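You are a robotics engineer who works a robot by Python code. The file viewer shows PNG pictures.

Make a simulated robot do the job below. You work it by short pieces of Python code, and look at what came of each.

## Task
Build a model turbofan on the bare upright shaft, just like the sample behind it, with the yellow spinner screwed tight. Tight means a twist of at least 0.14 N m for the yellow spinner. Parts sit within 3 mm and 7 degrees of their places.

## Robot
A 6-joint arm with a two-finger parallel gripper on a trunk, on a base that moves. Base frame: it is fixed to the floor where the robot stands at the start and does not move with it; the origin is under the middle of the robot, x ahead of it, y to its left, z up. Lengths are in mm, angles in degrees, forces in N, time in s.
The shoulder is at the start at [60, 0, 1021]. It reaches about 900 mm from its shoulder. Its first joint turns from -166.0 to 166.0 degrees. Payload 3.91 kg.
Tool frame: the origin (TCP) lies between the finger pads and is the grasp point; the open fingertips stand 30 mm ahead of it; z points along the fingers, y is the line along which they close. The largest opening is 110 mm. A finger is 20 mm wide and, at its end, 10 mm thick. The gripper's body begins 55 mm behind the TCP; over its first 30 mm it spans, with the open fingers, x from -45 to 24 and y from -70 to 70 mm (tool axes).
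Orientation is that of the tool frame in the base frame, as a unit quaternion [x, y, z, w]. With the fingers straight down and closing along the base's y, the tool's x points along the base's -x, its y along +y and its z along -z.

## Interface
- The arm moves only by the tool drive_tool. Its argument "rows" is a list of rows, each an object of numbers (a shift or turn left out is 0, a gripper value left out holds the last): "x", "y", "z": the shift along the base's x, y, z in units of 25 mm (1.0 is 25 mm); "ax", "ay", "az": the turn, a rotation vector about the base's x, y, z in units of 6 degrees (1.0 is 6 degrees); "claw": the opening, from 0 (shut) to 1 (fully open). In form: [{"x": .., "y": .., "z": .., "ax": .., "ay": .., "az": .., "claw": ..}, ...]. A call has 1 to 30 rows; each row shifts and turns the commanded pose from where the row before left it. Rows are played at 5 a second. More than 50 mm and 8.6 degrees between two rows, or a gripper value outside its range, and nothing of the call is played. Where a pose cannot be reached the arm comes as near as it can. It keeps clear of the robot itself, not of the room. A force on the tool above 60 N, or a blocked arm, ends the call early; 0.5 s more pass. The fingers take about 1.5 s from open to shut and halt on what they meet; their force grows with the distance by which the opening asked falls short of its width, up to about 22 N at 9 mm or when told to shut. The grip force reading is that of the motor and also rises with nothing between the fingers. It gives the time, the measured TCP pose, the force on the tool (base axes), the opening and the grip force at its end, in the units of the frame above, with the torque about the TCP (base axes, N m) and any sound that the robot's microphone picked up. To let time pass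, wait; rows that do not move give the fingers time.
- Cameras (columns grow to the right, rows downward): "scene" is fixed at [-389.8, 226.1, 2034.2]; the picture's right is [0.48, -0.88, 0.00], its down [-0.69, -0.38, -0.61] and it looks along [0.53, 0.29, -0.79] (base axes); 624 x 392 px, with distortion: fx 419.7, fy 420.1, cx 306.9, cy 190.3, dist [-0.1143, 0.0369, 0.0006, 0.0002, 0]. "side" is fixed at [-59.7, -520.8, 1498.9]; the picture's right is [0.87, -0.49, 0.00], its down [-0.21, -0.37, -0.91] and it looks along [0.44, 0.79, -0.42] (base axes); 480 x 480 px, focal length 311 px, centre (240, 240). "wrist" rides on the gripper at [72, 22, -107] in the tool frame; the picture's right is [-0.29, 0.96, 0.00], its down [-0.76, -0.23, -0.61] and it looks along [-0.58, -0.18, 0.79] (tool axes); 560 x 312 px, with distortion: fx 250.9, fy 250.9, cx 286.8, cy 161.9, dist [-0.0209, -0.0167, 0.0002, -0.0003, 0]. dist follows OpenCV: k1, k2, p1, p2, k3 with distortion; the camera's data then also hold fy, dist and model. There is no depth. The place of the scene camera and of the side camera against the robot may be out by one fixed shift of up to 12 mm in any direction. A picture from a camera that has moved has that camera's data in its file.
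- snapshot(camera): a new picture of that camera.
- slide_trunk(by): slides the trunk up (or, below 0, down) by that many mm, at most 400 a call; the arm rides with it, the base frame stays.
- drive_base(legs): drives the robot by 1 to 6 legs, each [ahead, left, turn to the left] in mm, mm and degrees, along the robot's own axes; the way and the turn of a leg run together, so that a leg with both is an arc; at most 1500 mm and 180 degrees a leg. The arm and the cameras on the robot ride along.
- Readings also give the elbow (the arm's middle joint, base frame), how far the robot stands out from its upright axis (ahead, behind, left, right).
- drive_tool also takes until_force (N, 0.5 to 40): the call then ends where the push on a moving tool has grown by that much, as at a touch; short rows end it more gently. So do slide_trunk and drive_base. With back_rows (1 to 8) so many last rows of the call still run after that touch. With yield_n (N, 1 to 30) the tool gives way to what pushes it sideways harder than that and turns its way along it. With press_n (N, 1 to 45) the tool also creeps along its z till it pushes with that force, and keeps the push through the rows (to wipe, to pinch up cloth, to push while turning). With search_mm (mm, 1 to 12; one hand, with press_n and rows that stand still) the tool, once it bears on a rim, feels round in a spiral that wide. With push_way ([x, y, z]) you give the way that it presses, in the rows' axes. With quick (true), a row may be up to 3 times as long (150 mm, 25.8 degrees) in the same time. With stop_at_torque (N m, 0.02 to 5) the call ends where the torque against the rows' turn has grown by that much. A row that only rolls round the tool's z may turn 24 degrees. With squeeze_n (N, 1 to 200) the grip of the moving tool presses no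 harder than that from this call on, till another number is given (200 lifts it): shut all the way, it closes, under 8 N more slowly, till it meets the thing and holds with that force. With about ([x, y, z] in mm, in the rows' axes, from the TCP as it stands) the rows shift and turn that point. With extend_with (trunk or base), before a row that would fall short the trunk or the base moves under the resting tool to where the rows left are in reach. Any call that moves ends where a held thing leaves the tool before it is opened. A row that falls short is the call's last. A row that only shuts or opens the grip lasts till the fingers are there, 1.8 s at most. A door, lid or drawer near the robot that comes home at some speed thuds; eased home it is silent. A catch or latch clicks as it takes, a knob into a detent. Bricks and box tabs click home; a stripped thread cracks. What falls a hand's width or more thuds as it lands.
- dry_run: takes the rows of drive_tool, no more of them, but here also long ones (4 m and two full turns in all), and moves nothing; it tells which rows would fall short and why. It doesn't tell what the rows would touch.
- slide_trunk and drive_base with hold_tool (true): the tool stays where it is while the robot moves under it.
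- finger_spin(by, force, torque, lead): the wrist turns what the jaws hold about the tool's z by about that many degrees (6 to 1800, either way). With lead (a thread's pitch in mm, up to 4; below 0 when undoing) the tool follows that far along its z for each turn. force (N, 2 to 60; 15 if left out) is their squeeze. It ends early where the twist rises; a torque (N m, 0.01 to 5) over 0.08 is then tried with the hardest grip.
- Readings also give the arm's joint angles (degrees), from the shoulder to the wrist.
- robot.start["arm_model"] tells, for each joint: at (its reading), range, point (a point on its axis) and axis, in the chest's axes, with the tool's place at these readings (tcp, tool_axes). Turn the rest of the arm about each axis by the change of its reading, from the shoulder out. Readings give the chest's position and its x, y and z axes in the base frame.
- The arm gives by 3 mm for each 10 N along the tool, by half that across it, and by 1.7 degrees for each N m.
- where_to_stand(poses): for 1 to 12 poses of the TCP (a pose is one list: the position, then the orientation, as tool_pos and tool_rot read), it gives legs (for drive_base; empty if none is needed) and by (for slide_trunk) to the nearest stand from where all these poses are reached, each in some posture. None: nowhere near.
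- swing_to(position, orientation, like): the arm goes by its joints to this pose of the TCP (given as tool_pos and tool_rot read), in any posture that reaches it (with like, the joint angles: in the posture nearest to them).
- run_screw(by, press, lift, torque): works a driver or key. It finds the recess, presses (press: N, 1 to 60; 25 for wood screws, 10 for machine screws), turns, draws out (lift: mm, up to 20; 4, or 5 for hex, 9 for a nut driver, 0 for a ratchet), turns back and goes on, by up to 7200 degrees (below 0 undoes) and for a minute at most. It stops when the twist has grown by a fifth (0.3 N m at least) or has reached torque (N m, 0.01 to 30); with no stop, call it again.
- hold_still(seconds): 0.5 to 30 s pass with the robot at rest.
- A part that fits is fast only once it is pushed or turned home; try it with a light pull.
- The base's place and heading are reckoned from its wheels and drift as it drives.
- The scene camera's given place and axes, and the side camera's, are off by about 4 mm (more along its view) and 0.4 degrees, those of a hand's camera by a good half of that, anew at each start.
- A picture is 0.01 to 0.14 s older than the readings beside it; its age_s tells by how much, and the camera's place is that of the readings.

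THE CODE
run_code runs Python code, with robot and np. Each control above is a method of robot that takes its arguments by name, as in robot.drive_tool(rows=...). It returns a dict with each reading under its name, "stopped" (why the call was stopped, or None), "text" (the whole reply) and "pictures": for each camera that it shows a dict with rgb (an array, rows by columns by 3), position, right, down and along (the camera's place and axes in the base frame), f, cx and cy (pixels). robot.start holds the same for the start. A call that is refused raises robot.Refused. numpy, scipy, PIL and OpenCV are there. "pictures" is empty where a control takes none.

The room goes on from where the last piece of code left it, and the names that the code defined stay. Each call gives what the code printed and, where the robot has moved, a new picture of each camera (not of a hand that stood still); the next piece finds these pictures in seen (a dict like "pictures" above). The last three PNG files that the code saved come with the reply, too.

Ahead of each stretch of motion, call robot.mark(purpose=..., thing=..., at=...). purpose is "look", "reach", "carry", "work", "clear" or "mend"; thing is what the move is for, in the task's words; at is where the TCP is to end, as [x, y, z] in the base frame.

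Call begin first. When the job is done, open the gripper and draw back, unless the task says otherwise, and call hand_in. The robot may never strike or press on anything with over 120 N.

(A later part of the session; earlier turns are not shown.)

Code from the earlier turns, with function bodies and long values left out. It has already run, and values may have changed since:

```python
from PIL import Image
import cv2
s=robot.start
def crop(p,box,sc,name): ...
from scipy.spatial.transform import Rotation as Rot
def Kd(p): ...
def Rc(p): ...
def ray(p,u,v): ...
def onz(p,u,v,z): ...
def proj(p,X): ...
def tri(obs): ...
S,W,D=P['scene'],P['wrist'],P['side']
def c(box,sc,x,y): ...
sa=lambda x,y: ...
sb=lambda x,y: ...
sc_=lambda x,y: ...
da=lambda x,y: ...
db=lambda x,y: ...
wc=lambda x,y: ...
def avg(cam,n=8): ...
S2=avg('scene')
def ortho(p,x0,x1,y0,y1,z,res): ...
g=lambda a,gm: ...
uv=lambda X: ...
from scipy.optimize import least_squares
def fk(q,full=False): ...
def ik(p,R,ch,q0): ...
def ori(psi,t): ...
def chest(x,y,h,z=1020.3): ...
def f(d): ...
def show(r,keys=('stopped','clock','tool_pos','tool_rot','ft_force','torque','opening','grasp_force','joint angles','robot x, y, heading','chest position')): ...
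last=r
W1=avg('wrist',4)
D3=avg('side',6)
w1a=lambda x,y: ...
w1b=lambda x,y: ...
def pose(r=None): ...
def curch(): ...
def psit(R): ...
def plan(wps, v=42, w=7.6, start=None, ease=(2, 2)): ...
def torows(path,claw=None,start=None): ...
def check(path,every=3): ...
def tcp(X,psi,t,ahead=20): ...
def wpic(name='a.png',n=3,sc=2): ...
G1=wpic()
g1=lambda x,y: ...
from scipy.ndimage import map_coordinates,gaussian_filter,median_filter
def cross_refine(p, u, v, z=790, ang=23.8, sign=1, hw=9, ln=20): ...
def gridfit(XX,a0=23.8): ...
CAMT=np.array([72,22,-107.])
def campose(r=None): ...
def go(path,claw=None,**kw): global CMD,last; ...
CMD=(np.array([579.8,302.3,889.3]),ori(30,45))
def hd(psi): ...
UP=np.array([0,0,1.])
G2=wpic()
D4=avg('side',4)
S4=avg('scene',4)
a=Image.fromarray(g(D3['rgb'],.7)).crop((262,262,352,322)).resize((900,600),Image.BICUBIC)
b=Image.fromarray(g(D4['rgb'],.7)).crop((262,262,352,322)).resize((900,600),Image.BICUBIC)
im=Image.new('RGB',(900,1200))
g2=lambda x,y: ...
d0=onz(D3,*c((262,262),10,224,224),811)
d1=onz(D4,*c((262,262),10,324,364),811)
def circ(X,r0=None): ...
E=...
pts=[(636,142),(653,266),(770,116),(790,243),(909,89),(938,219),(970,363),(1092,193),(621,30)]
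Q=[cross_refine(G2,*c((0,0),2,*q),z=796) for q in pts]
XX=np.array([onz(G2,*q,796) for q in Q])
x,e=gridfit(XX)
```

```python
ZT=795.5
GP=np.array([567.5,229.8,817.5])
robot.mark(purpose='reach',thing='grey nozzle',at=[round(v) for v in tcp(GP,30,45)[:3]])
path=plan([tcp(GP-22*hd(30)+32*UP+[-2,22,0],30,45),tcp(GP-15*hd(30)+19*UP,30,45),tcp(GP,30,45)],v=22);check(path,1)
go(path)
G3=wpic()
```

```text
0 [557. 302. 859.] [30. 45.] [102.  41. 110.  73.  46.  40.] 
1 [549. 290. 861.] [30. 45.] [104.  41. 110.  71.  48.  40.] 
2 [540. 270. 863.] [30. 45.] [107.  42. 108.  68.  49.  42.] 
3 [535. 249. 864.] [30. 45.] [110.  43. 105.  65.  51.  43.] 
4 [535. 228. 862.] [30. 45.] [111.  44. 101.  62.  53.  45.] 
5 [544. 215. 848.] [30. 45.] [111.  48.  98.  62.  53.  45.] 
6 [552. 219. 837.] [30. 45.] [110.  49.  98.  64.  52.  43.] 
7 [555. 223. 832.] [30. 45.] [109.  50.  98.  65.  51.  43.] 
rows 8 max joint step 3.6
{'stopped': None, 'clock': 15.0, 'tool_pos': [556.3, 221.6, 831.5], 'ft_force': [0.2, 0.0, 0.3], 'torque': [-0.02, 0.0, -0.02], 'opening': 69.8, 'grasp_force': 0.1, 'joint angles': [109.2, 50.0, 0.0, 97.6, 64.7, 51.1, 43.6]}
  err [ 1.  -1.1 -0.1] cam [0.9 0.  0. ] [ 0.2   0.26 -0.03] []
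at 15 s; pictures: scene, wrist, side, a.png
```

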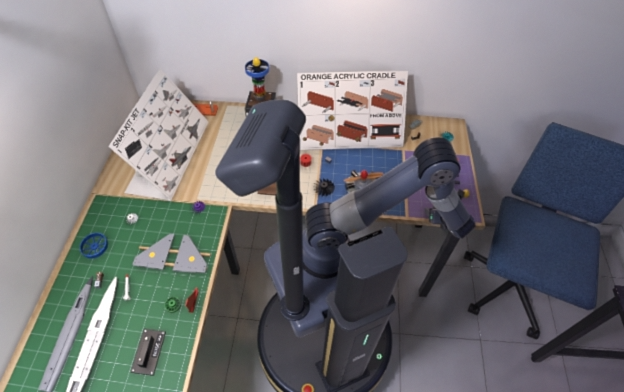

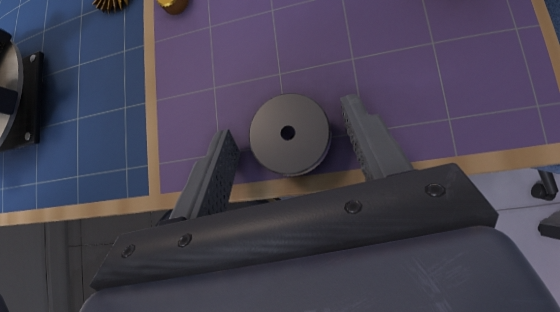

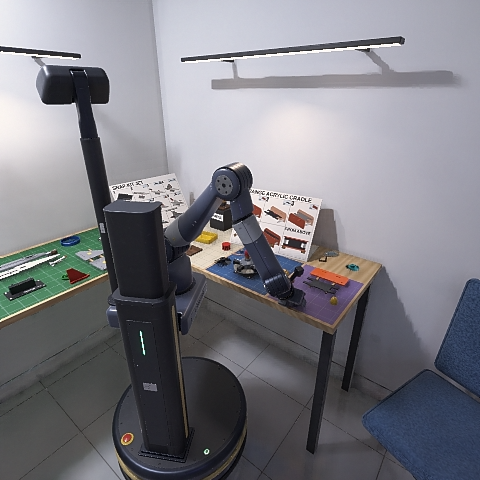

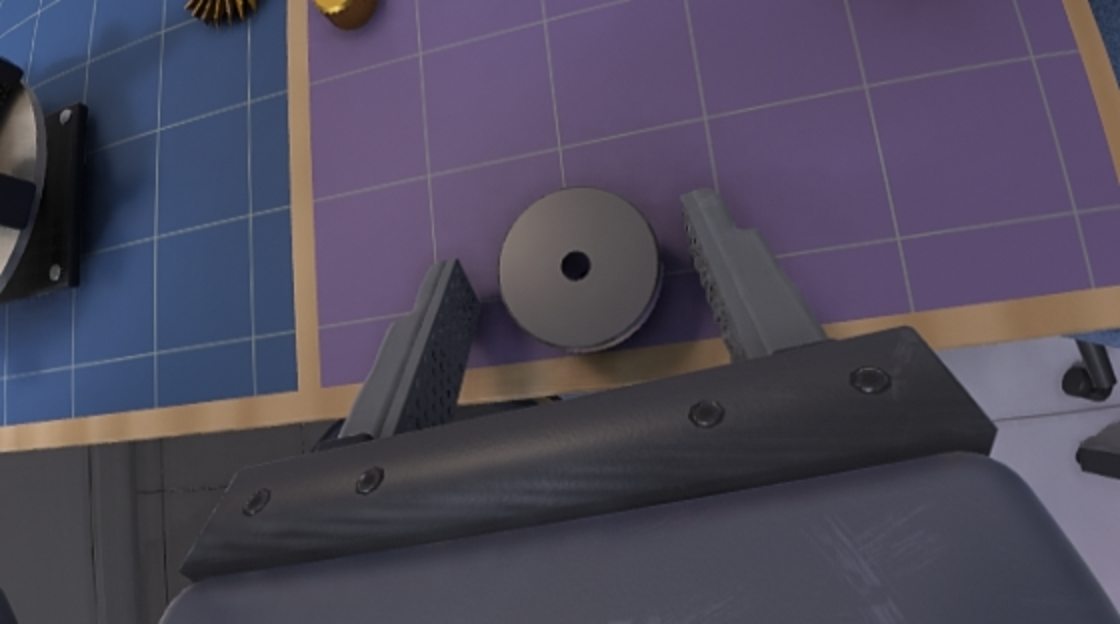

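```python
def grip(w,**kw):
    global last
    last=robot.drive_tool(rows=[{'claw':w/110}],**kw);show(last,('stopped','clock','tool_pos','ft_force','torque','opening','grasp_force'));return last
def edgecirc(p,X,r,hw=2.,a0=0,a1=360,n=72,sign=0,it=2):
    im=p['rgb'].astype(float);X=np.array(X,float)
    for k in range(it):
        E=[]
        for a in np.radians(np.linspace(a0,a1,n,endpoint=False)):
            ss=np.arange(r-hw,r+hw,.05);Pn=X+ss[:,None]*np.array([np.cos(a),np.sin(a),0]);q=proj(p,Pn)
            pr=cv2.remap(im.astype(np.float32),q[None,:,0].astype(np.float32),q[None,:,1].astype(np.float32),cv2.INTER_CUBIC)[0]
            d=gaussian_filter(pr,(6,0),order=(1,0));m=np.linalg.norm(d,axis=1) if sign==0 else sign*d.sum(1)
            E.append(Pn[m.argmax()])
        x,e=circ(E);X[:2]=x[:2];r=x[2];hw=max(1,hw*.6)
    return X.round(2),round(2*r,2),e
def loc(p,X):
    # place against the TCP (as the camera gives it): forward, left, up
    R=Rc(p)@RCT.T;t=p['position']-R@CAMT;psi=psit(R)[0];d=np.array(X)-t
    return np.array([d@hd(psi),d@hd(psi+90),d[2]]).round(2)
RCT=Rot.from_matrix([q['pose'][1].T@Rc(q) for q in(G1,G2,G3)]+[pose(s)[1].T@Rc(W)]).mean().as_matrix();print(RCT)
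grip(0)
G4=wpic()
for p in(G3,G4):
  for z in(818,820,822,824):
    X=onz(p,287,132,z);a=edgecirc(p,X,23);b=edgecirc(p,X,4.2,sign=1);print(z,a,b,loc(p,b[0]))
pts=[(431,176),(561,148),(707,118),(867,87),(1031,57),(899,238),(1077,211),(420,53),(547,21)]
Q=[cross_refine(G3,*c((0,0),2,*q),z=796,ln=14) for q in pts];XX=np.array([onz(G3,*q,796) for q in Q]);x,e=gridfit(XX);print(x,e,G3['position'][2]-(G3['position'][2]-796)*50/x[2])
print(G3['position'],G4['position'])
```

```text
[[-2.90236022e-01 -7.60522995e-01 -5.80833733e-01]
 [ 9.56954943e-01 -2.30319669e-01 -1.76607153e-01]
 [ 5.36368044e-04 -6.07089469e-01  7.94633304e-01]]
{'stopped': None, 'clock': 16.1, 'tool_pos': [555.4, 220.9, 833.8], 'ft_force': [0.5, -0.5, 2.4], 'torque': [-0.01, -0.01, 0.02], 'opening': 46.5, 'grasp_force': 21.6}
818 (array([568.54, 229.18, 818.  ]), np.float64(46.98), np.float64(0.12)) (array([568.56, 229.17, 818.  ]), np.float64(8.66), np.float64(0.05)) [ 13.82  -0.42 -13.68]
820 (array([568.21, 228.62, 820.  ]), np.float64(46.32), np.float64(0.18)) (array([568.25, 228.62, 820.  ]), np.float64(8.54), np.float64(0.05)) [ 13.28  -0.74 -11.68]
822 (array([567.86, 228.05, 822.  ]), np.float64(45.7), np.float64(0.26)) (array([567.93, 228.08, 822.  ]), np.float64(8.42), np.float64(0.05)) [12.73 -1.05 -9.68]
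824 (array([567.54, 227.51, 824.  ]), np.float64(45.04), np.float64(0.26)) (array([567.61, 227.53, 824.  ]), np.float64(8.3), np.float64(0.05)) [12.18 -1.37 -7.68]
818 (array([564.96, 229.4 , 818.  ]), np.float64(47.5), np.float64(0.36)) (array([565.12, 229.82, 818.  ]), np.float64(8.78), np.float64(0.06)) [ 14.22   1.71 -14.02]
820 (array([564.62, 228.88, 820.  ]), np.float64(46.98), np.float64(0.36)) (array([564.8 , 229.26, 820.  ]), np.float64(8.66), np.float64(0.06)) [ 13.66   1.38 -12.02]
822 (array([564.3 , 228.13, 822.  ]), np.float64(46.6), np.float64(0.35)) (array([564.5, 228.7, 822. ]), np.float64(8.54), np.float64(0.05)) [ 13.12   1.04 -10.02]
824 (array([563.65, 227.14, 824.  ]), np.float64(46.74), np.float64(0.5)) (array([564.19, 228.13, 824.  ]), np.float64(8.4), np.float64(0.05)) [12.57  0.7  -8.02]
[590.1  299.17  49.96  24.19] [ 0.   0.2  0.2  0.2  0.   0.1 -0.   0.1  0.  -0.   0.   0.   0.1 -0.1
 -0.   0.  -3.8 -1.7] 795.8701361088871
[546.3 190.9 958.2] [543.4 190.2 958.7]
at 16 s; pictures: scene, wrist, side, a.png
```

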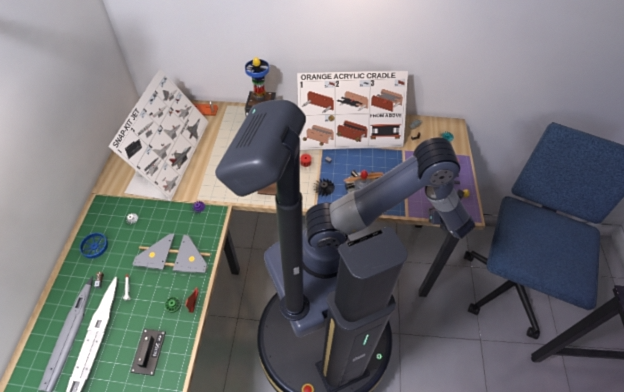

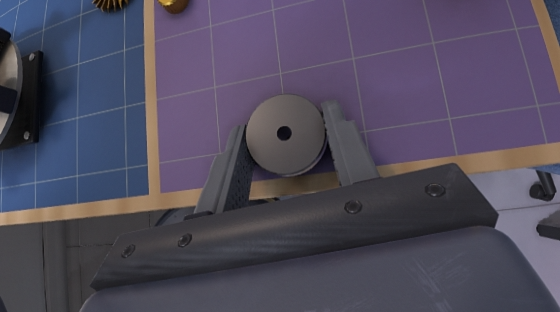

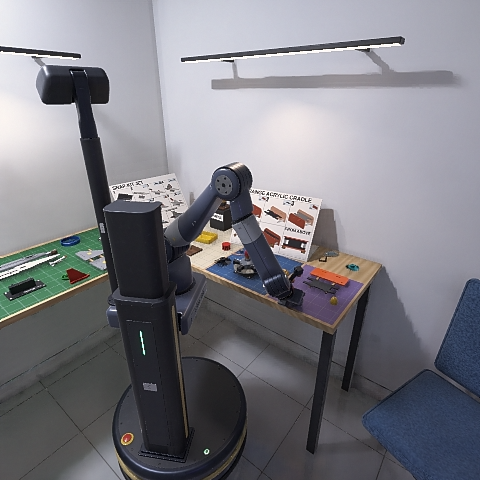

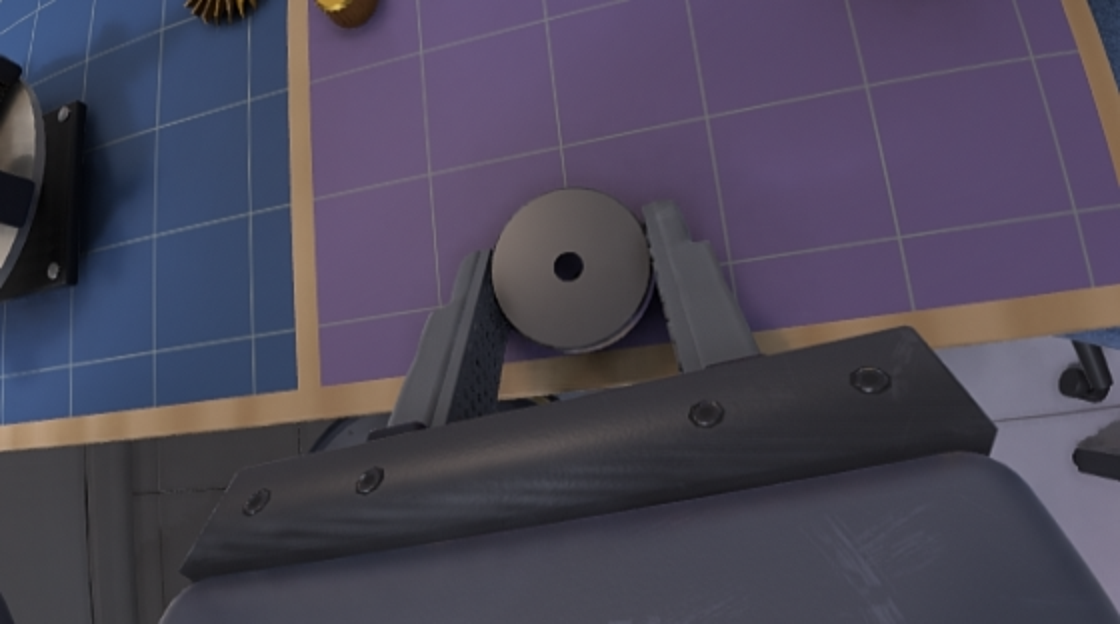

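```python
SHF=np.array([381,815,972.])
robot.mark(purpose='carry',thing='grey nozzle',at=[388,803,841])
e=SHF-(14+125)*hd(120);
path=plan([[555,225,880,32,45],[520,410,1010,70,45],[e[0],e[1],1024,120,45]],v=40);check(path,2)
go(path)
H1=wpic()
```

```text
0 [555. 223. 845.] [30. 45.] [109.  48.  98.  64.  52.  45.] 
2 [553. 235. 907.] [35. 45.] [109.  40.  98.  56.  59.  52.] 
4 [544. 289. 961.] [47. 45.] [105.  31. 100.  50.  67.  54.] 
6 [531. 357. 996.] [60. 45.] [ 98.  23. 104.  45.  74.  54.] 
8 [ 516.  431. 1012.] [74. 45.] [ 89.  18. 107.  43.  77.  52.] 
10 [ 498.  507. 1018.] [88. 45.] [ 77.  15. 110.  42.  79.  51.] 
12 [ 480.  582. 1022.] [101.  45.] [ 63.  13. 111.  42.  79.  52.] 
14 [ 460.  657. 1024.] [114.  45.] [ 48.  14. 109.  44.  78.  54.] 
16 [ 450.  695. 1024.] [120.  45.] [ 40.  16. 107.  44.  77.  55.] 
rows 17 max joint step 7.7
{'stopped': None, 'clock': 20.7, 'tool_pos': [450.3, 691.8, 1025.1], 'ft_force': [0.5, 0.3, -0.6], 'torque': [0.0, 0.03, 0.01], 'opening': 46.5, 'grasp_force': 21.4, 'joint angles': [40.6, 15.8, 0.0, 107.4, 43.7, 77.5, 55.3]}
  err [-0.2 -2.8  1.1] cam [-1.2 -2.3  0.5] [-0.27 -0.01 -0.17] []
at 21 s; pictures: scene, wrist, side, a.png
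```

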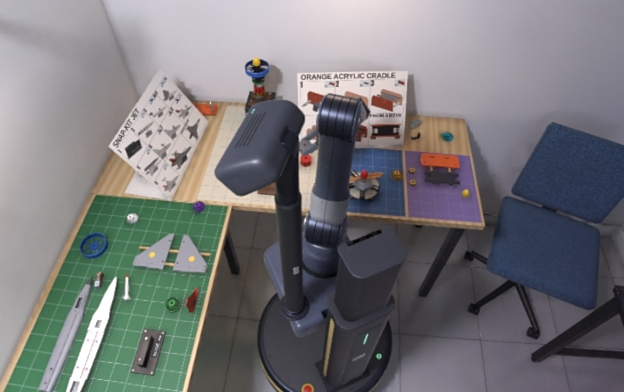

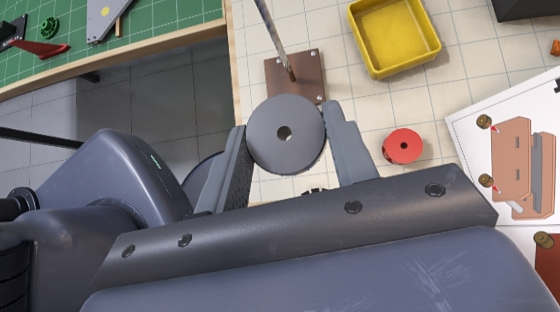

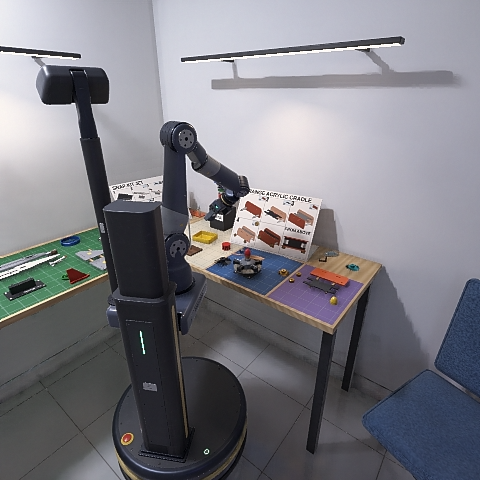

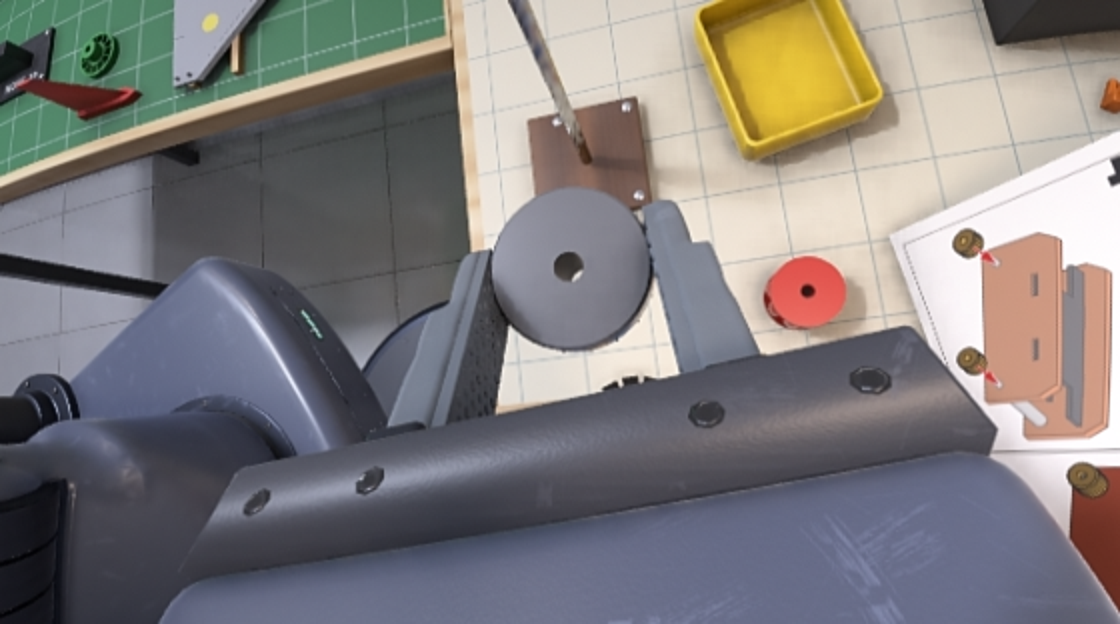

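```python
h1=lambda x,y:(H1,*c((0,0),2,x,y))
print('base',tri([h1(586,158),w1a(957,307)]),'red',tri([h1(808,291),w1a(737,473)]))
print([tri([h1(*a),w1a(*b)]) for a,b in[((626,106),(1010,369)),((640,195),(893,348)),((557,122),(1021,287))]])
print('green',onz(*h1(92,50),815))
e=SHF-(14+56)*hd(120)
go(plan([[e[0],e[1]+1,1024,120,45]],v=30))
H2=wpic()
crop(H2,(230,40,350,190),7,'b.png')
```

```text
base (array([374.3, 812.6, 817.2]), [1.0, 1.0]) red (array([537.6, 756.5, 832.8]), [1.1, 1.1])
[(array([389.8, 857.1, 813.6]), [0.6, 0.6]), (array([418.8, 795.8, 814.9]), [0.6, 0.6]), (array([344.1, 835.4, 814.7]), [1.1, 1.1])]
green [-166.30474187  822.63253467  815.        ]
{'stopped': None, 'clock': 22.1, 'tool_pos': [415.2, 754.1, 1022.8], 'ft_force': [-0.6, -0.2, -0.6], 'torque': [0.01, 0.0, 0.0], 'opening': 46.5, 'grasp_force': 21.6, 'joint angles': [28.5, 14.2, 0.0, 109.6, 48.4, 69.7, 62.2]}
  err [-0.8 -1.3 -1.2] cam [ 0.  -1.1 -0.5] [-0.27 -0.01 -0.17] []
at 22 s; pictures: scene, wrist, side, a.png, b.png
```

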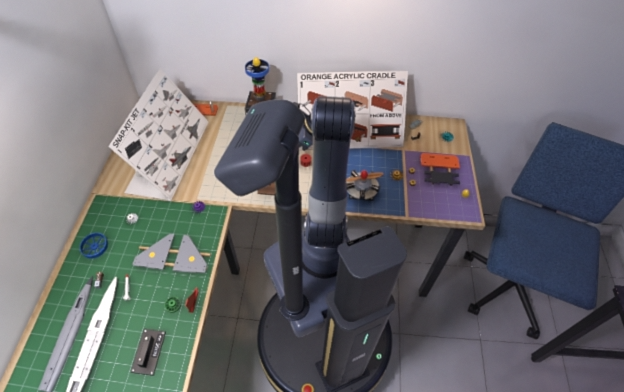

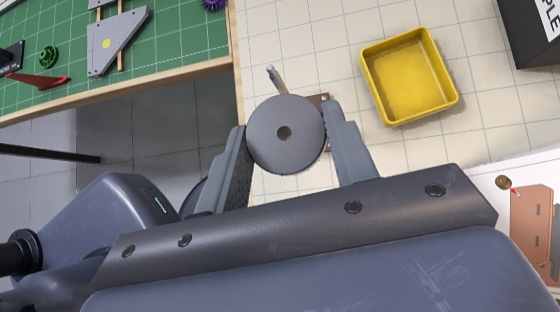

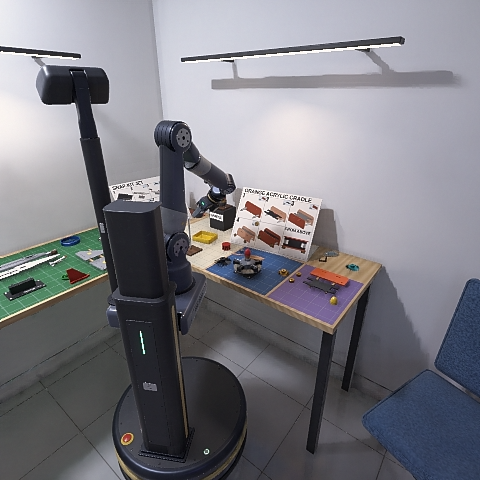

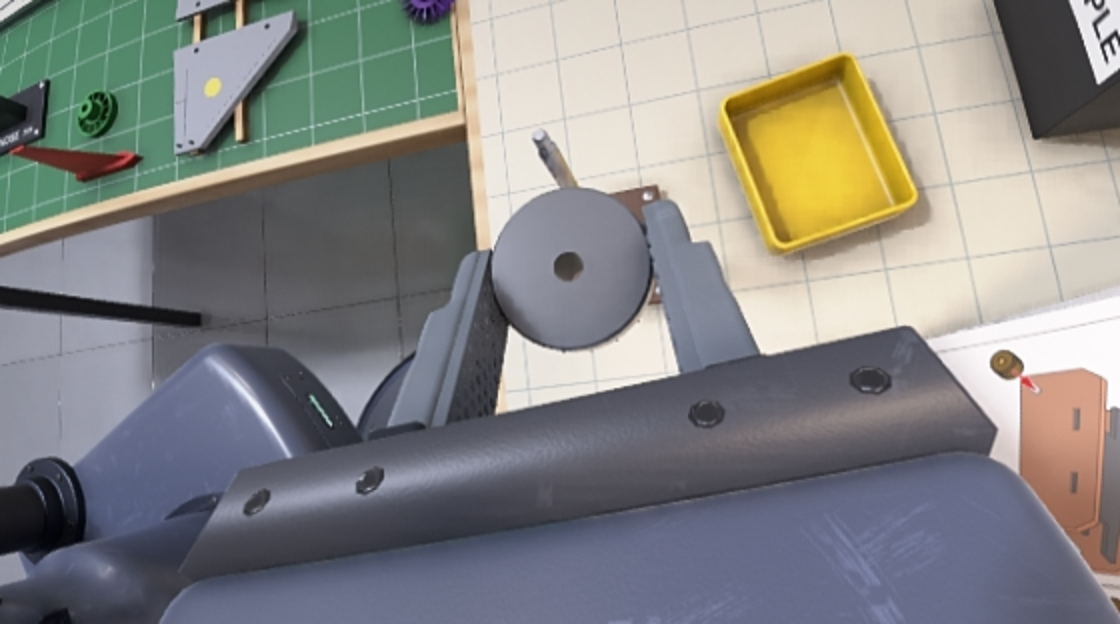

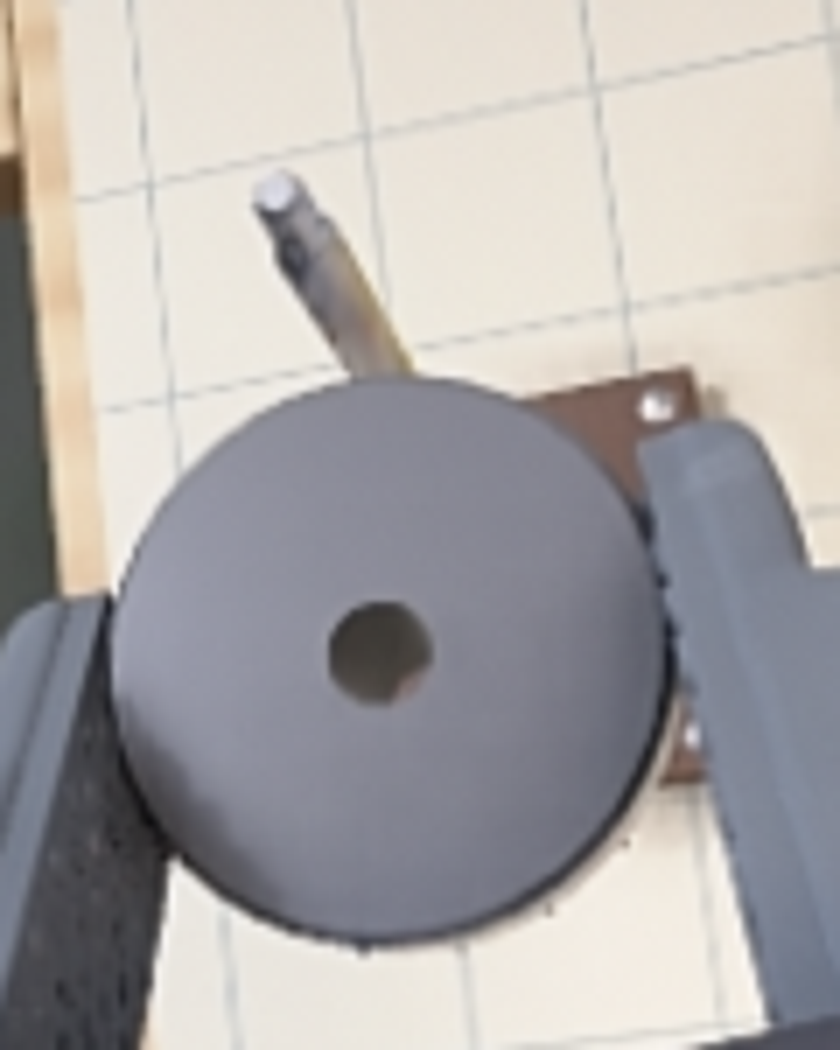

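```python
def rot2(a): a=np.radians(a);return np.array([[np.cos(a),-np.sin(a)],[np.sin(a),np.cos(a)]])
def gridobs(p,pts,org,sign,z=797,ln=16):
    out=[]
    for q in pts:
        u=cross_refine(p,*q,z=z,ang=24.25,sign=sign,hw=7,ln=ln);X=onz(p,*u,z);n=(rot2(24.25).T@(X[:2]-org)/50)
        out.append((u,n.round()))
    return out
C2=lambda L:[c((0,0),2,*q) for q in L]
oc=onz(*w1a(710,137),797)[:2];op=np.array([635.3,320.5]);
OB=[(W1,0,gridobs(W1,[c((0,10),4,*q) for q in[(710,137),(806,153),(901,172),(710,228),(804,246),(712,316),(801,333),(1078,297),(1063,383),(1168,315),(1090,206),(995,190),(798,414),(882,430),(877,507),(1130,478),(1115,550),(933,593),(1100,620),(930,660)]],oc,-1)),
(H1,0,gridobs(H1,C2([(500,110),(494,62),(488,17),(601,40),(614,86),(654,27),(669,75),(684,128),(701,186),(762,175),(784,237),(823,164),(846,225),(881,152),(941,141),(912,85),(969,73),(997,130),(886,37),(1026,62),(875,298),(506,165)]),oc,-1)),
(H2,0,gridobs(H2,C2([(503,133),(497,78),(491,31),(565,118),(630,105),(640,166),(617,54),(556,66),(677,42),(690,94),(706,155),(720,224),(751,25),(813,276),(880,275),(925,130),(957,192),(988,120),(1020,180),(896,70),(954,60),(870,20),(928,10),(988,250),(1055,245)]),oc,-1)),
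(G1,1,gridobs(G1,C2([(617,209),(632,316),(862,170),(879,281),(988,151),(1013,262),(602,113),(1040,388)]),op,1)),
(G2,1,gridobs(G2,C2([(636,142),(653,266),(770,116),(790,243),(909,89),(938,219),(970,363),(1092,193),(621,30)]),op,1)),
(G3,1,gridobs(G3,C2([(431,176),(561,148),(707,118),(867,87),(1031,57),(899,238),(1077,211),(420,53)]),op,1,ln=14))]
im=[]
for p,m,ob in OB[:3]:
    a=cv2.resize(p['rgb'],None,fx=2,fy=2,interpolation=cv2.INTER_CUBIC)
    for u,n in ob: cv2.circle(a,tuple(((u+.5)*2).astype(int).tolist()),3,(255,0,0),1)
    im.append(a[:400])
Image.fromarray(np.vstack(im)).save('a.png')
for p,m,ob in OB[:3]:
    print([(rot2(24.25).T@(onz(p,*u,797)[:2]-oc)-50*n).round(1).tolist() for u,n in ob])
```

```text
[[-9.0, -0.7], [-10.6, 0.0], [-10.5, -0.4], [-10.4, -1.0], [-11.1, -0.9], [-9.9, -0.6], [-10.4, -0.4], [-10.9, -0.8], [-10.7, -0.7], [-11.1, -0.4], [-10.8, -0.9], [-10.4, -0.6], [18.6, 0.4], [4.7, -0.0], [-23.6, -0.4], [16.3, -1.4], [19.3, -1.9], [18.0, -16.7], [14.5, -1.2], [-12.2, -1.3]]
[[-16.3, 2.6], [-16.5, 2.7], [-15.8, -9.4], [-16.3, 2.5], [-16.1, 2.7], [-19.9, -22.3], [-16.1, 2.4], [-16.1, 2.5], [-16.0, 16.5], [-15.9, 19.3], [-15.9, 2.5], [0.1, -24.9], [13.4, 2.3], [-12.2, -23.6], [-16.6, -23.0], [-16.6, 2.2], [17.7, 2.2], [-16.7, 2.3], [7.5, 2.4], [17.2, 22.5], [-16.3, 22.3], [-16.0, 2.6]]
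[[-15.4, 2.0], [-15.8, 2.3], [-15.9, 2.4], [-15.3, 2.3], [-15.2, 1.9], [-14.9, 2.2], [-15.4, 2.5], [-15.6, 2.1], [-15.5, 2.3], [-15.3, 2.2], [-15.2, 1.9], [-15.1, 2.0], [-15.0, 2.3], [-14.6, 2.2], [-15.5, 2.4], [12.1, -21.0], [-15.6, 2.3], [-20.1, 2.4], [-15.8, 2.3], [3.0, 24.2], [18.7, 1.9], [19.7, -9.3], [6.1, -13.0], [5.5, 2.5], [-15.9, 2.5]]
at 22 s; pictures: a.png
```

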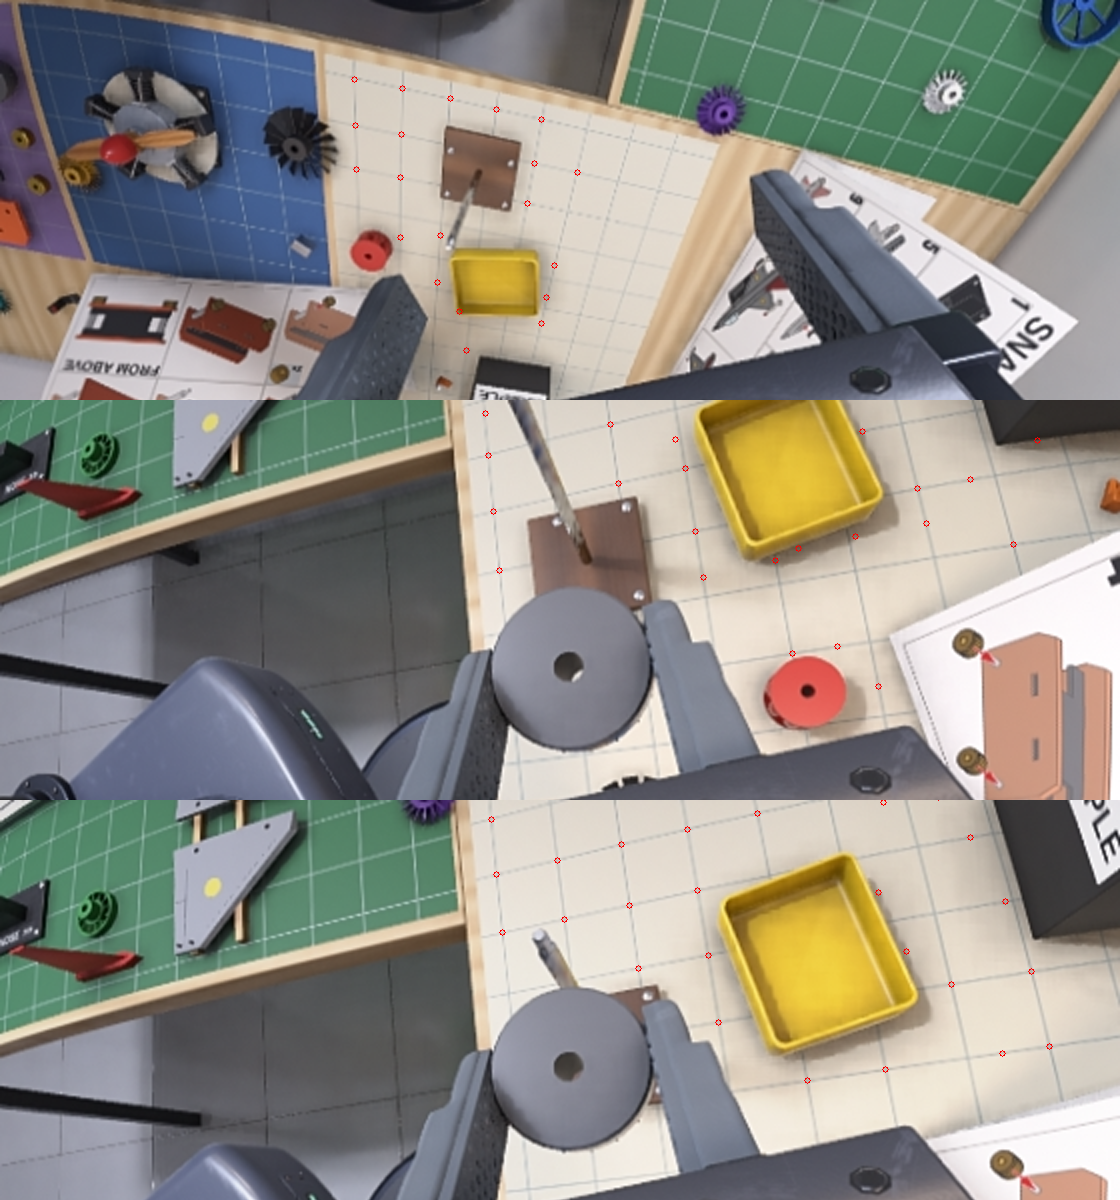

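```python
ZT=797.
OC=oc+rot2(24.25)@np.array([-15.7,2.3])
def handmask(uv):
    u,v=uv;return v>232-(u-120)*0.205-4 or u<3 or u>556 or v<3
def register(p,org=None,sign=-1,rng=((0,9),(0,6)),verbose=True,init=(0,0,0),ang=24.25,test=None):
    org=OC if org is None else org
    q=dict(p);q['position']=p['position']+np.array(init,float);R0_=Rc(p);p0=q['position'].copy();im=p['rgb'].astype(float)
    for it in range(3):
        Xs=[];Us=[]
        for i in range(rng[0][0],rng[0][1]+1):
            for j in range(rng[1][0],rng[1][1]+1):
                X=np.r_[org+rot2(ang)@np.array([i,j])*50,ZT]
                if ((X-q['position'])@q['along'])/np.linalg.norm(X-q['position'])<.6:continue
                ring=proj(q,[X+np.r_[rot2(ang)@np.array([a,b]),0] for a in(-14,-6,6,14) for b in(-14,-6,6,14)])
                if any(handmask(u) for u in ring):continue
                col=im[ring[:,1].round().astype(int),ring[:,0].round().astype(int)]
                if col.std(0).max()>.13*col.mean()+2:continue
                ch=col/col.sum(1,keepdims=True)
                if ch.std(0).max()>.02:continue
                Xs.append(X);Us.append(cross_refine(q,*proj(q,X)[0],z=ZT,ang=ang,sign=sign,hw=7 if it==0 else 5,ln=14))
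        if len(Xs)<3: print('few points',len(Xs));return q
        Xs=np.array(Xs);Us=np.array(Us)
        def mk(x):
            R=Rot.from_rotvec(x[3:],degrees=True).as_matrix()@R0_;t=dict(p);t.update(position=p0+x[:3],right=R[:,0],down=R[:,1],along=R[:,2]);return t
        f=lambda x:np.r_[(proj(mk(x),Xs)-Us).ravel()/.15,x[:3]/4,x[3:]/.4]
        r=least_squares(f,np.zeros(6),loss='soft_l1');r=least_squares(f,r.x,loss='cauchy');q=mk(r.x)
    e=np.abs(r.fun[:-6])*.15
    if verbose:print('reg',len(Xs),'good',(e.reshape(-1,2).max(1)<.4).sum(),r.x.round(2),'med',np.median(e).round(2))
    return q
W1r=register(W1,init=(-6,.5,0));H1r=register(H1);H2r=register(H2)
A=lambda x,y:(W1r,*c((0,10),4,x,y));Bq=lambda x,y:(H1r,*c((0,0),2,x,y));Cq=lambda x,y:(H2r,*c((230,40),7,x,y))
print('tip',tri([A(899,454),Cq(276,192)]))
print('base',tri([Bq(586,158),A(957,307)]),'red',tri([Bq(808,291),A(737,473)]))
print([tri([Bq(*a),A(*b)]) for a,b in[((626,106),(1010,369)),((640,195),(893,348)),((557,122),(1021,287))]])
crop(W1,(215,60,265,130),14,'a.png');crop(H1,(245,0,325,105),10,'b.png');crop(H2,(258,58,298,100),24,'c.png')
```

```text
reg 45 good 35 [-0.88 -2.98  0.38  0.3  -0.08  0.01] med 0.13
reg 16 good 12 [-0.97  0.24  0.55 -0.05 -0.22 -0.03] med 0.08
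reg 22 good 18 [-2.57  0.94  1.03 -0.19 -0.27 -0.14] med 0.05
tip (array([371.7, 815.1, 981.2]), [0.2, 0.2])
base (array([372.1, 814.6, 810. ]), [0.1, 0.1]) red (array([539.1, 757.6, 824.3]), [0.0, 0.0])
[(array([388. , 859.8, 806.5]), [0.4, 0.4]), (array([417.4, 797.5, 807.2]), [0.3, 0.3]), (array([341.4, 837.7, 807.6]), [0.2, 0.2])]
at 22 s; pictures: a.png, b.png, c.png
```

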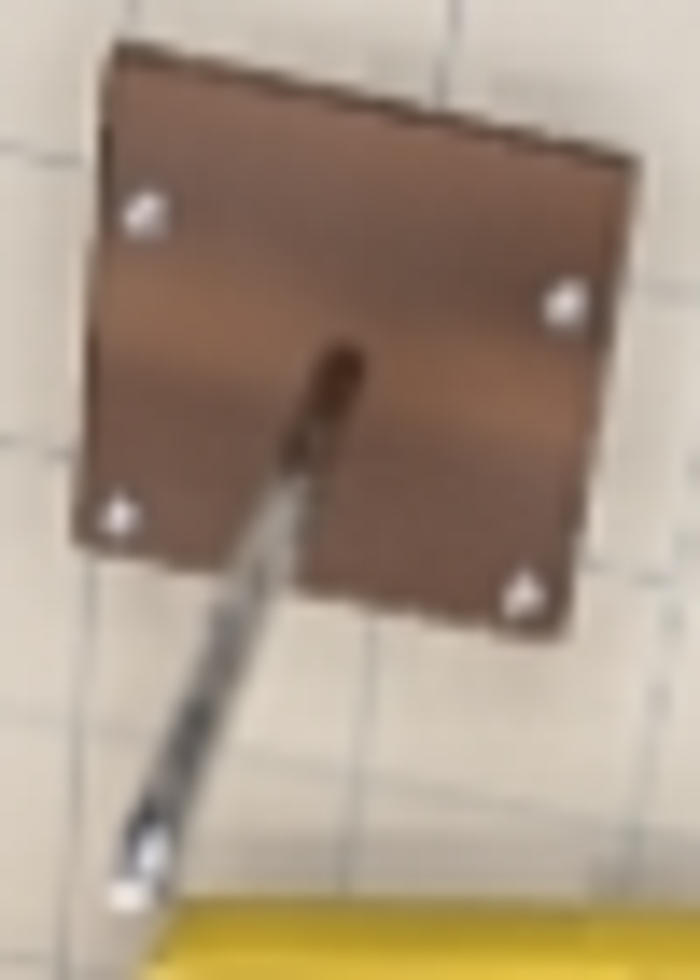

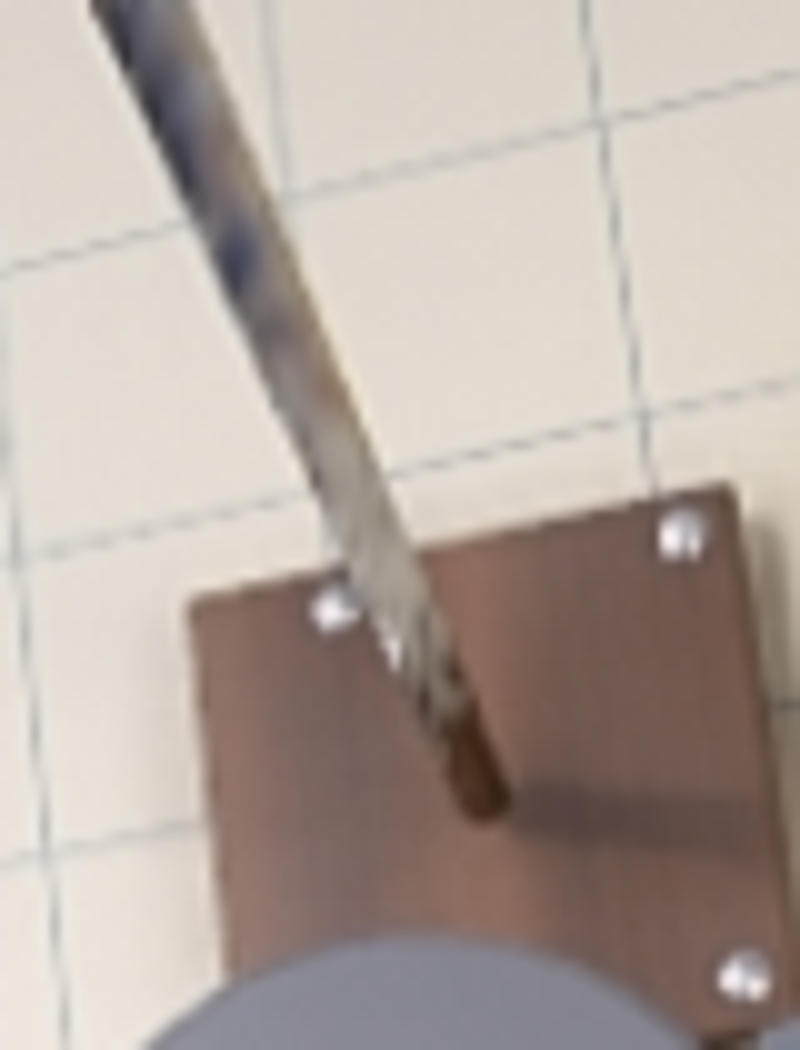

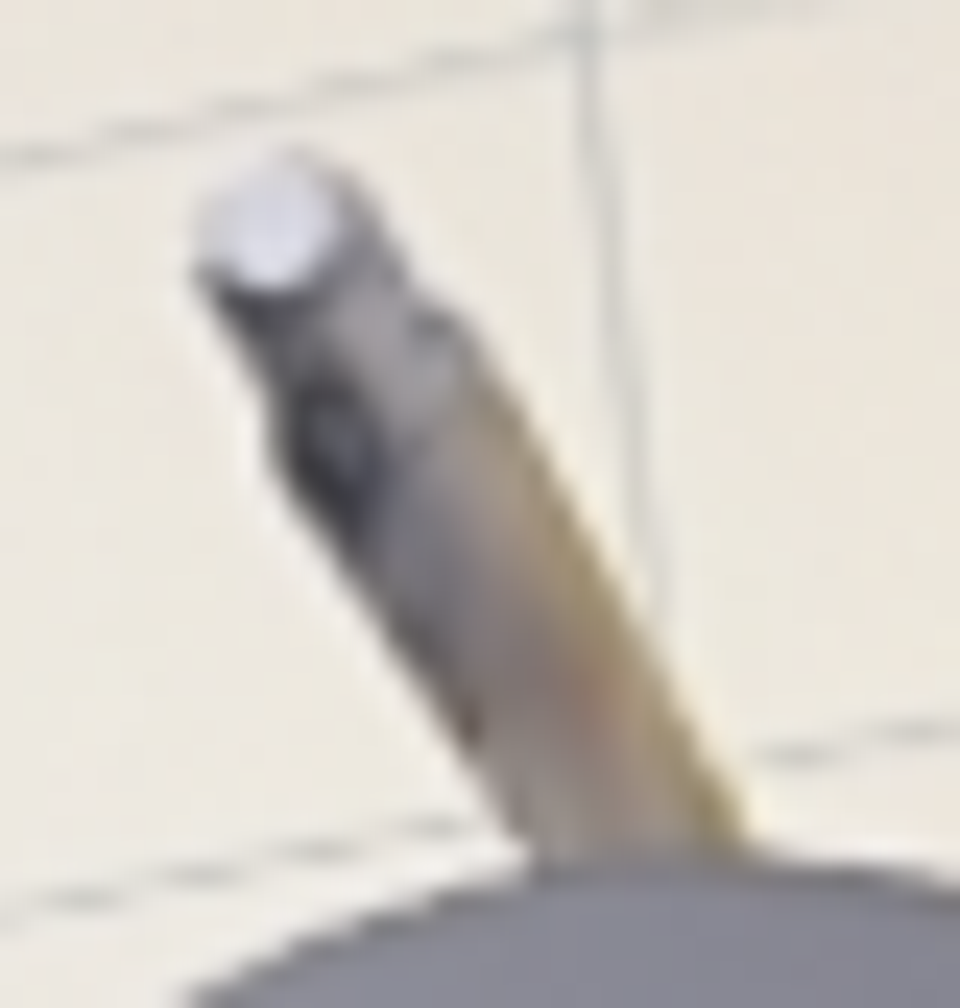

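```python
print('tip',tri([(W1r,*c((215,60),14,131,893)),(H2r,*c((258,58),24,276,227))]))
print('base',tri([(W1r,*c((215,60),14,342,366)),(H1r,*c((245,0),10,484,797))]))
SHF=np.array([371.7,815.1,981.])
print(H1r['position'],H2r['position'])
for p in(H1r,H2r):
  for dz in(136,138,140):
    z=p['position'][2]-dz;X=onz(p,283.7,133,z);a=edgecirc(p,X,23.5,hw=1.2);b=edgecirc(p,X,4.3,hw=1,a0=0,a1=260,sign=1);print(z.round(1),a,b,loc(p,b[0]))
def overlay(p,box,sc,circles,name,gm=1):
    a=np.array(Image.fromarray(g(p['rgb'],gm)).crop(box).resize(((box[2]-box[0])*sc,(box[3]-box[1])*sc),Image.BICUBIC))
    for X,r,col in circles:
        t=np.linspace(0,2*np.pi,60);q=(proj(p,np.array(X)+r*np.c_[np.cos(t),np.sin(t),0*t])+.5-box[:2])*sc
        for u in q:cv2.circle(a,(int(u[0]),int(u[1])),1,col,-1)
    Image.fromarray(a).save(name)
p=H1r;X=edgecirc(p,onz(p,283.7,133,p['position'][2]-138),4.3,hw=1,a0=0,a1=260,sign=1)[0]
overlay(p,(268,118,304,154),24,[(X,4.3,(255,0,0)),(X-24*UP,4.3,(0,255,0))],'a.png')
overlay(p,(235,85,340,185),9,[(X,23.5,(255,0,0)),(X-8*UP,23.5,(0,255,0))],'b.png')
```

```text
tip (array([372.1, 814.8, 982. ]), [0.2, 0.2])
base (array([372. , 814.6, 807. ]), [0.2, 0.2])
[ 479.73065679  682.63868381 1151.65262433] [ 444.8324677   745.34090282 1151.12966113]
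1015.7 (array([ 442.05,  703.09, 1015.65]), np.float64(46.98), np.float64(0.29)) (array([ 441.56,  703.39, 1015.65]), np.float64(8.48), np.float64(0.11)) [12.91  0.95 -9.28]
1013.7 (array([ 441.47,  703.42, 1013.65]), np.float64(47.66), np.float64(0.29)) (array([ 440.99,  703.7 , 1013.65]), np.float64(8.6), np.float64(0.11)) [ 13.46   1.29 -11.28]
1011.7 (array([ 440.4 ,  704.17, 1011.65]), np.float64(47.42), np.float64(0.31)) (array([ 440.44,  704.01, 1011.65]), np.float64(8.74), np.float64(0.11)) [ 14.     1.61 -13.28]
1015.1 (array([ 407.31,  765.4 , 1015.13]), np.float64(46.94), np.float64(0.28)) (array([ 406.93,  765.6 , 1015.13]), np.float64(8.48), np.float64(0.07)) [12.82  0.92 -9.19]
1013.1 (array([ 406.74,  765.68, 1013.13]), np.float64(47.6), np.float64(0.28)) (array([ 406.37,  765.9 , 1013.13]), np.float64(8.6), np.float64(0.07)) [ 13.36   1.26 -11.19]
1011.1 (array([ 406.18,  765.98, 1011.13]), np.float64(48.28), np.float64(0.29)) (array([ 405.82,  766.2 , 1011.13]), np.float64(8.74), np.float64(0.07)) [ 13.89   1.59 -13.19]
at 22 s; pictures: a.png, b.png
```

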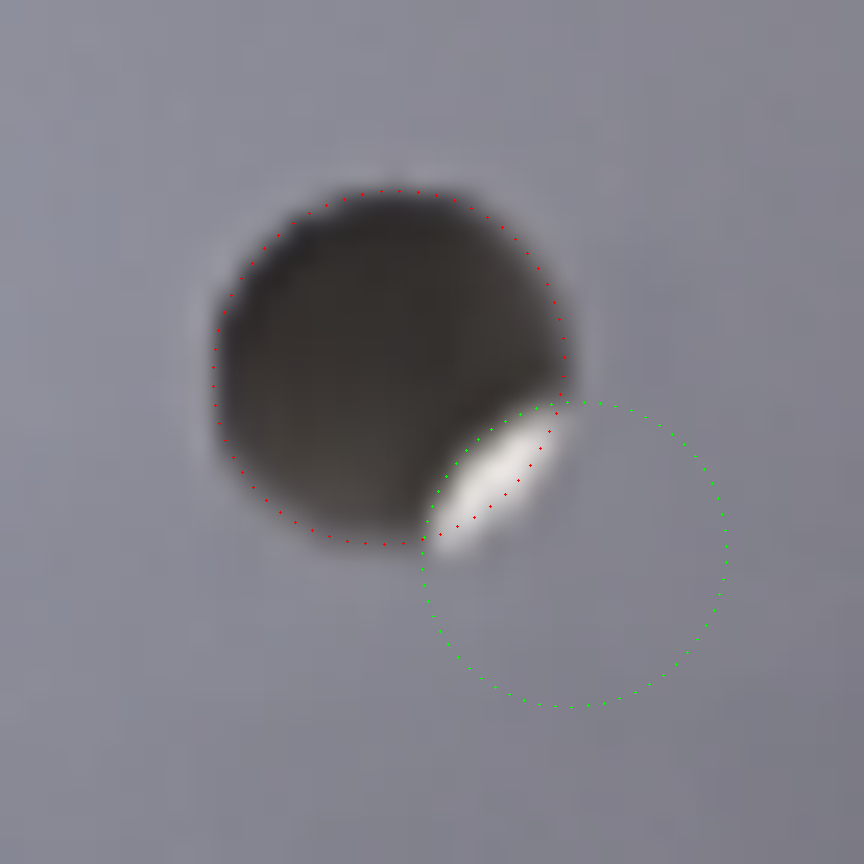

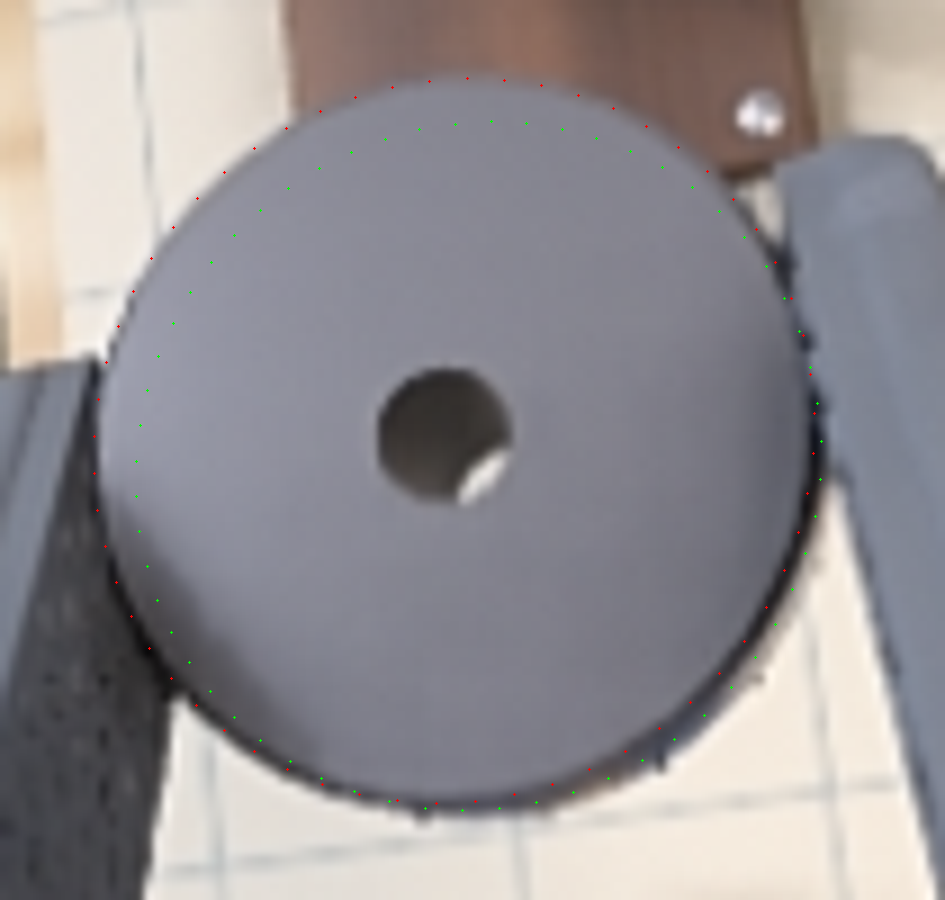

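```python
SHF=np.array([371.9,814.8,981.5])
def rel(d,v=25,**kw):
    p,R=CMD;return plan([[*(p+np.array(d,float)),*psit(R)]],v=v,**kw)
def hole(p,dz,uv0,r=4.3):
    X=onz(p,*uv0,p['position'][2]-dz);return X
uvG=proj(H1r,X)[0]+[.15,.15]
Xh=hole(H2r,138,uvG);d=SHF-Xh;print(d)
go(rel([d[0],d[1],-2]))
H3=wpic();H3r=register(H3);Xh=hole(H3r,138,uvG);print(SHF-Xh)
overlay(H3r,(268,118,304,154),24,[(Xh,4.3,(255,0,0)),(Xh-24*UP,4.3,(0,255,0)),(SHF,3,(0,0,255))],'b.png')
```

```text
[-34.56370184  48.94952266 -31.62966113]
{'stopped': None, 'clock': 23.4, 'tool_pos': [381.3, 802.8, 1022.3], 'ft_force': [-0.4, -0.1, -0.2], 'torque': [-0.01, 0.01, 0.02], 'opening': 46.5, 'grasp_force': 21.7, 'joint angles': [17.8, 13.6, 0.0, 110.6, 52.0, 62.6, 68.0]}
  err [-0.1 -1.5  0.3] cam [ 0.7 -1.4 -0.3] [-0.27 -0.01 -0.17] []
reg 16 good 14 [-2.22  0.52  1.38 -0.13 -0.02  0.07] med 0.05
[ -0.58777692   0.75251745 -30.1816687 ]
at 23 s; pictures: scene, wrist, side, a.png, b.png
```

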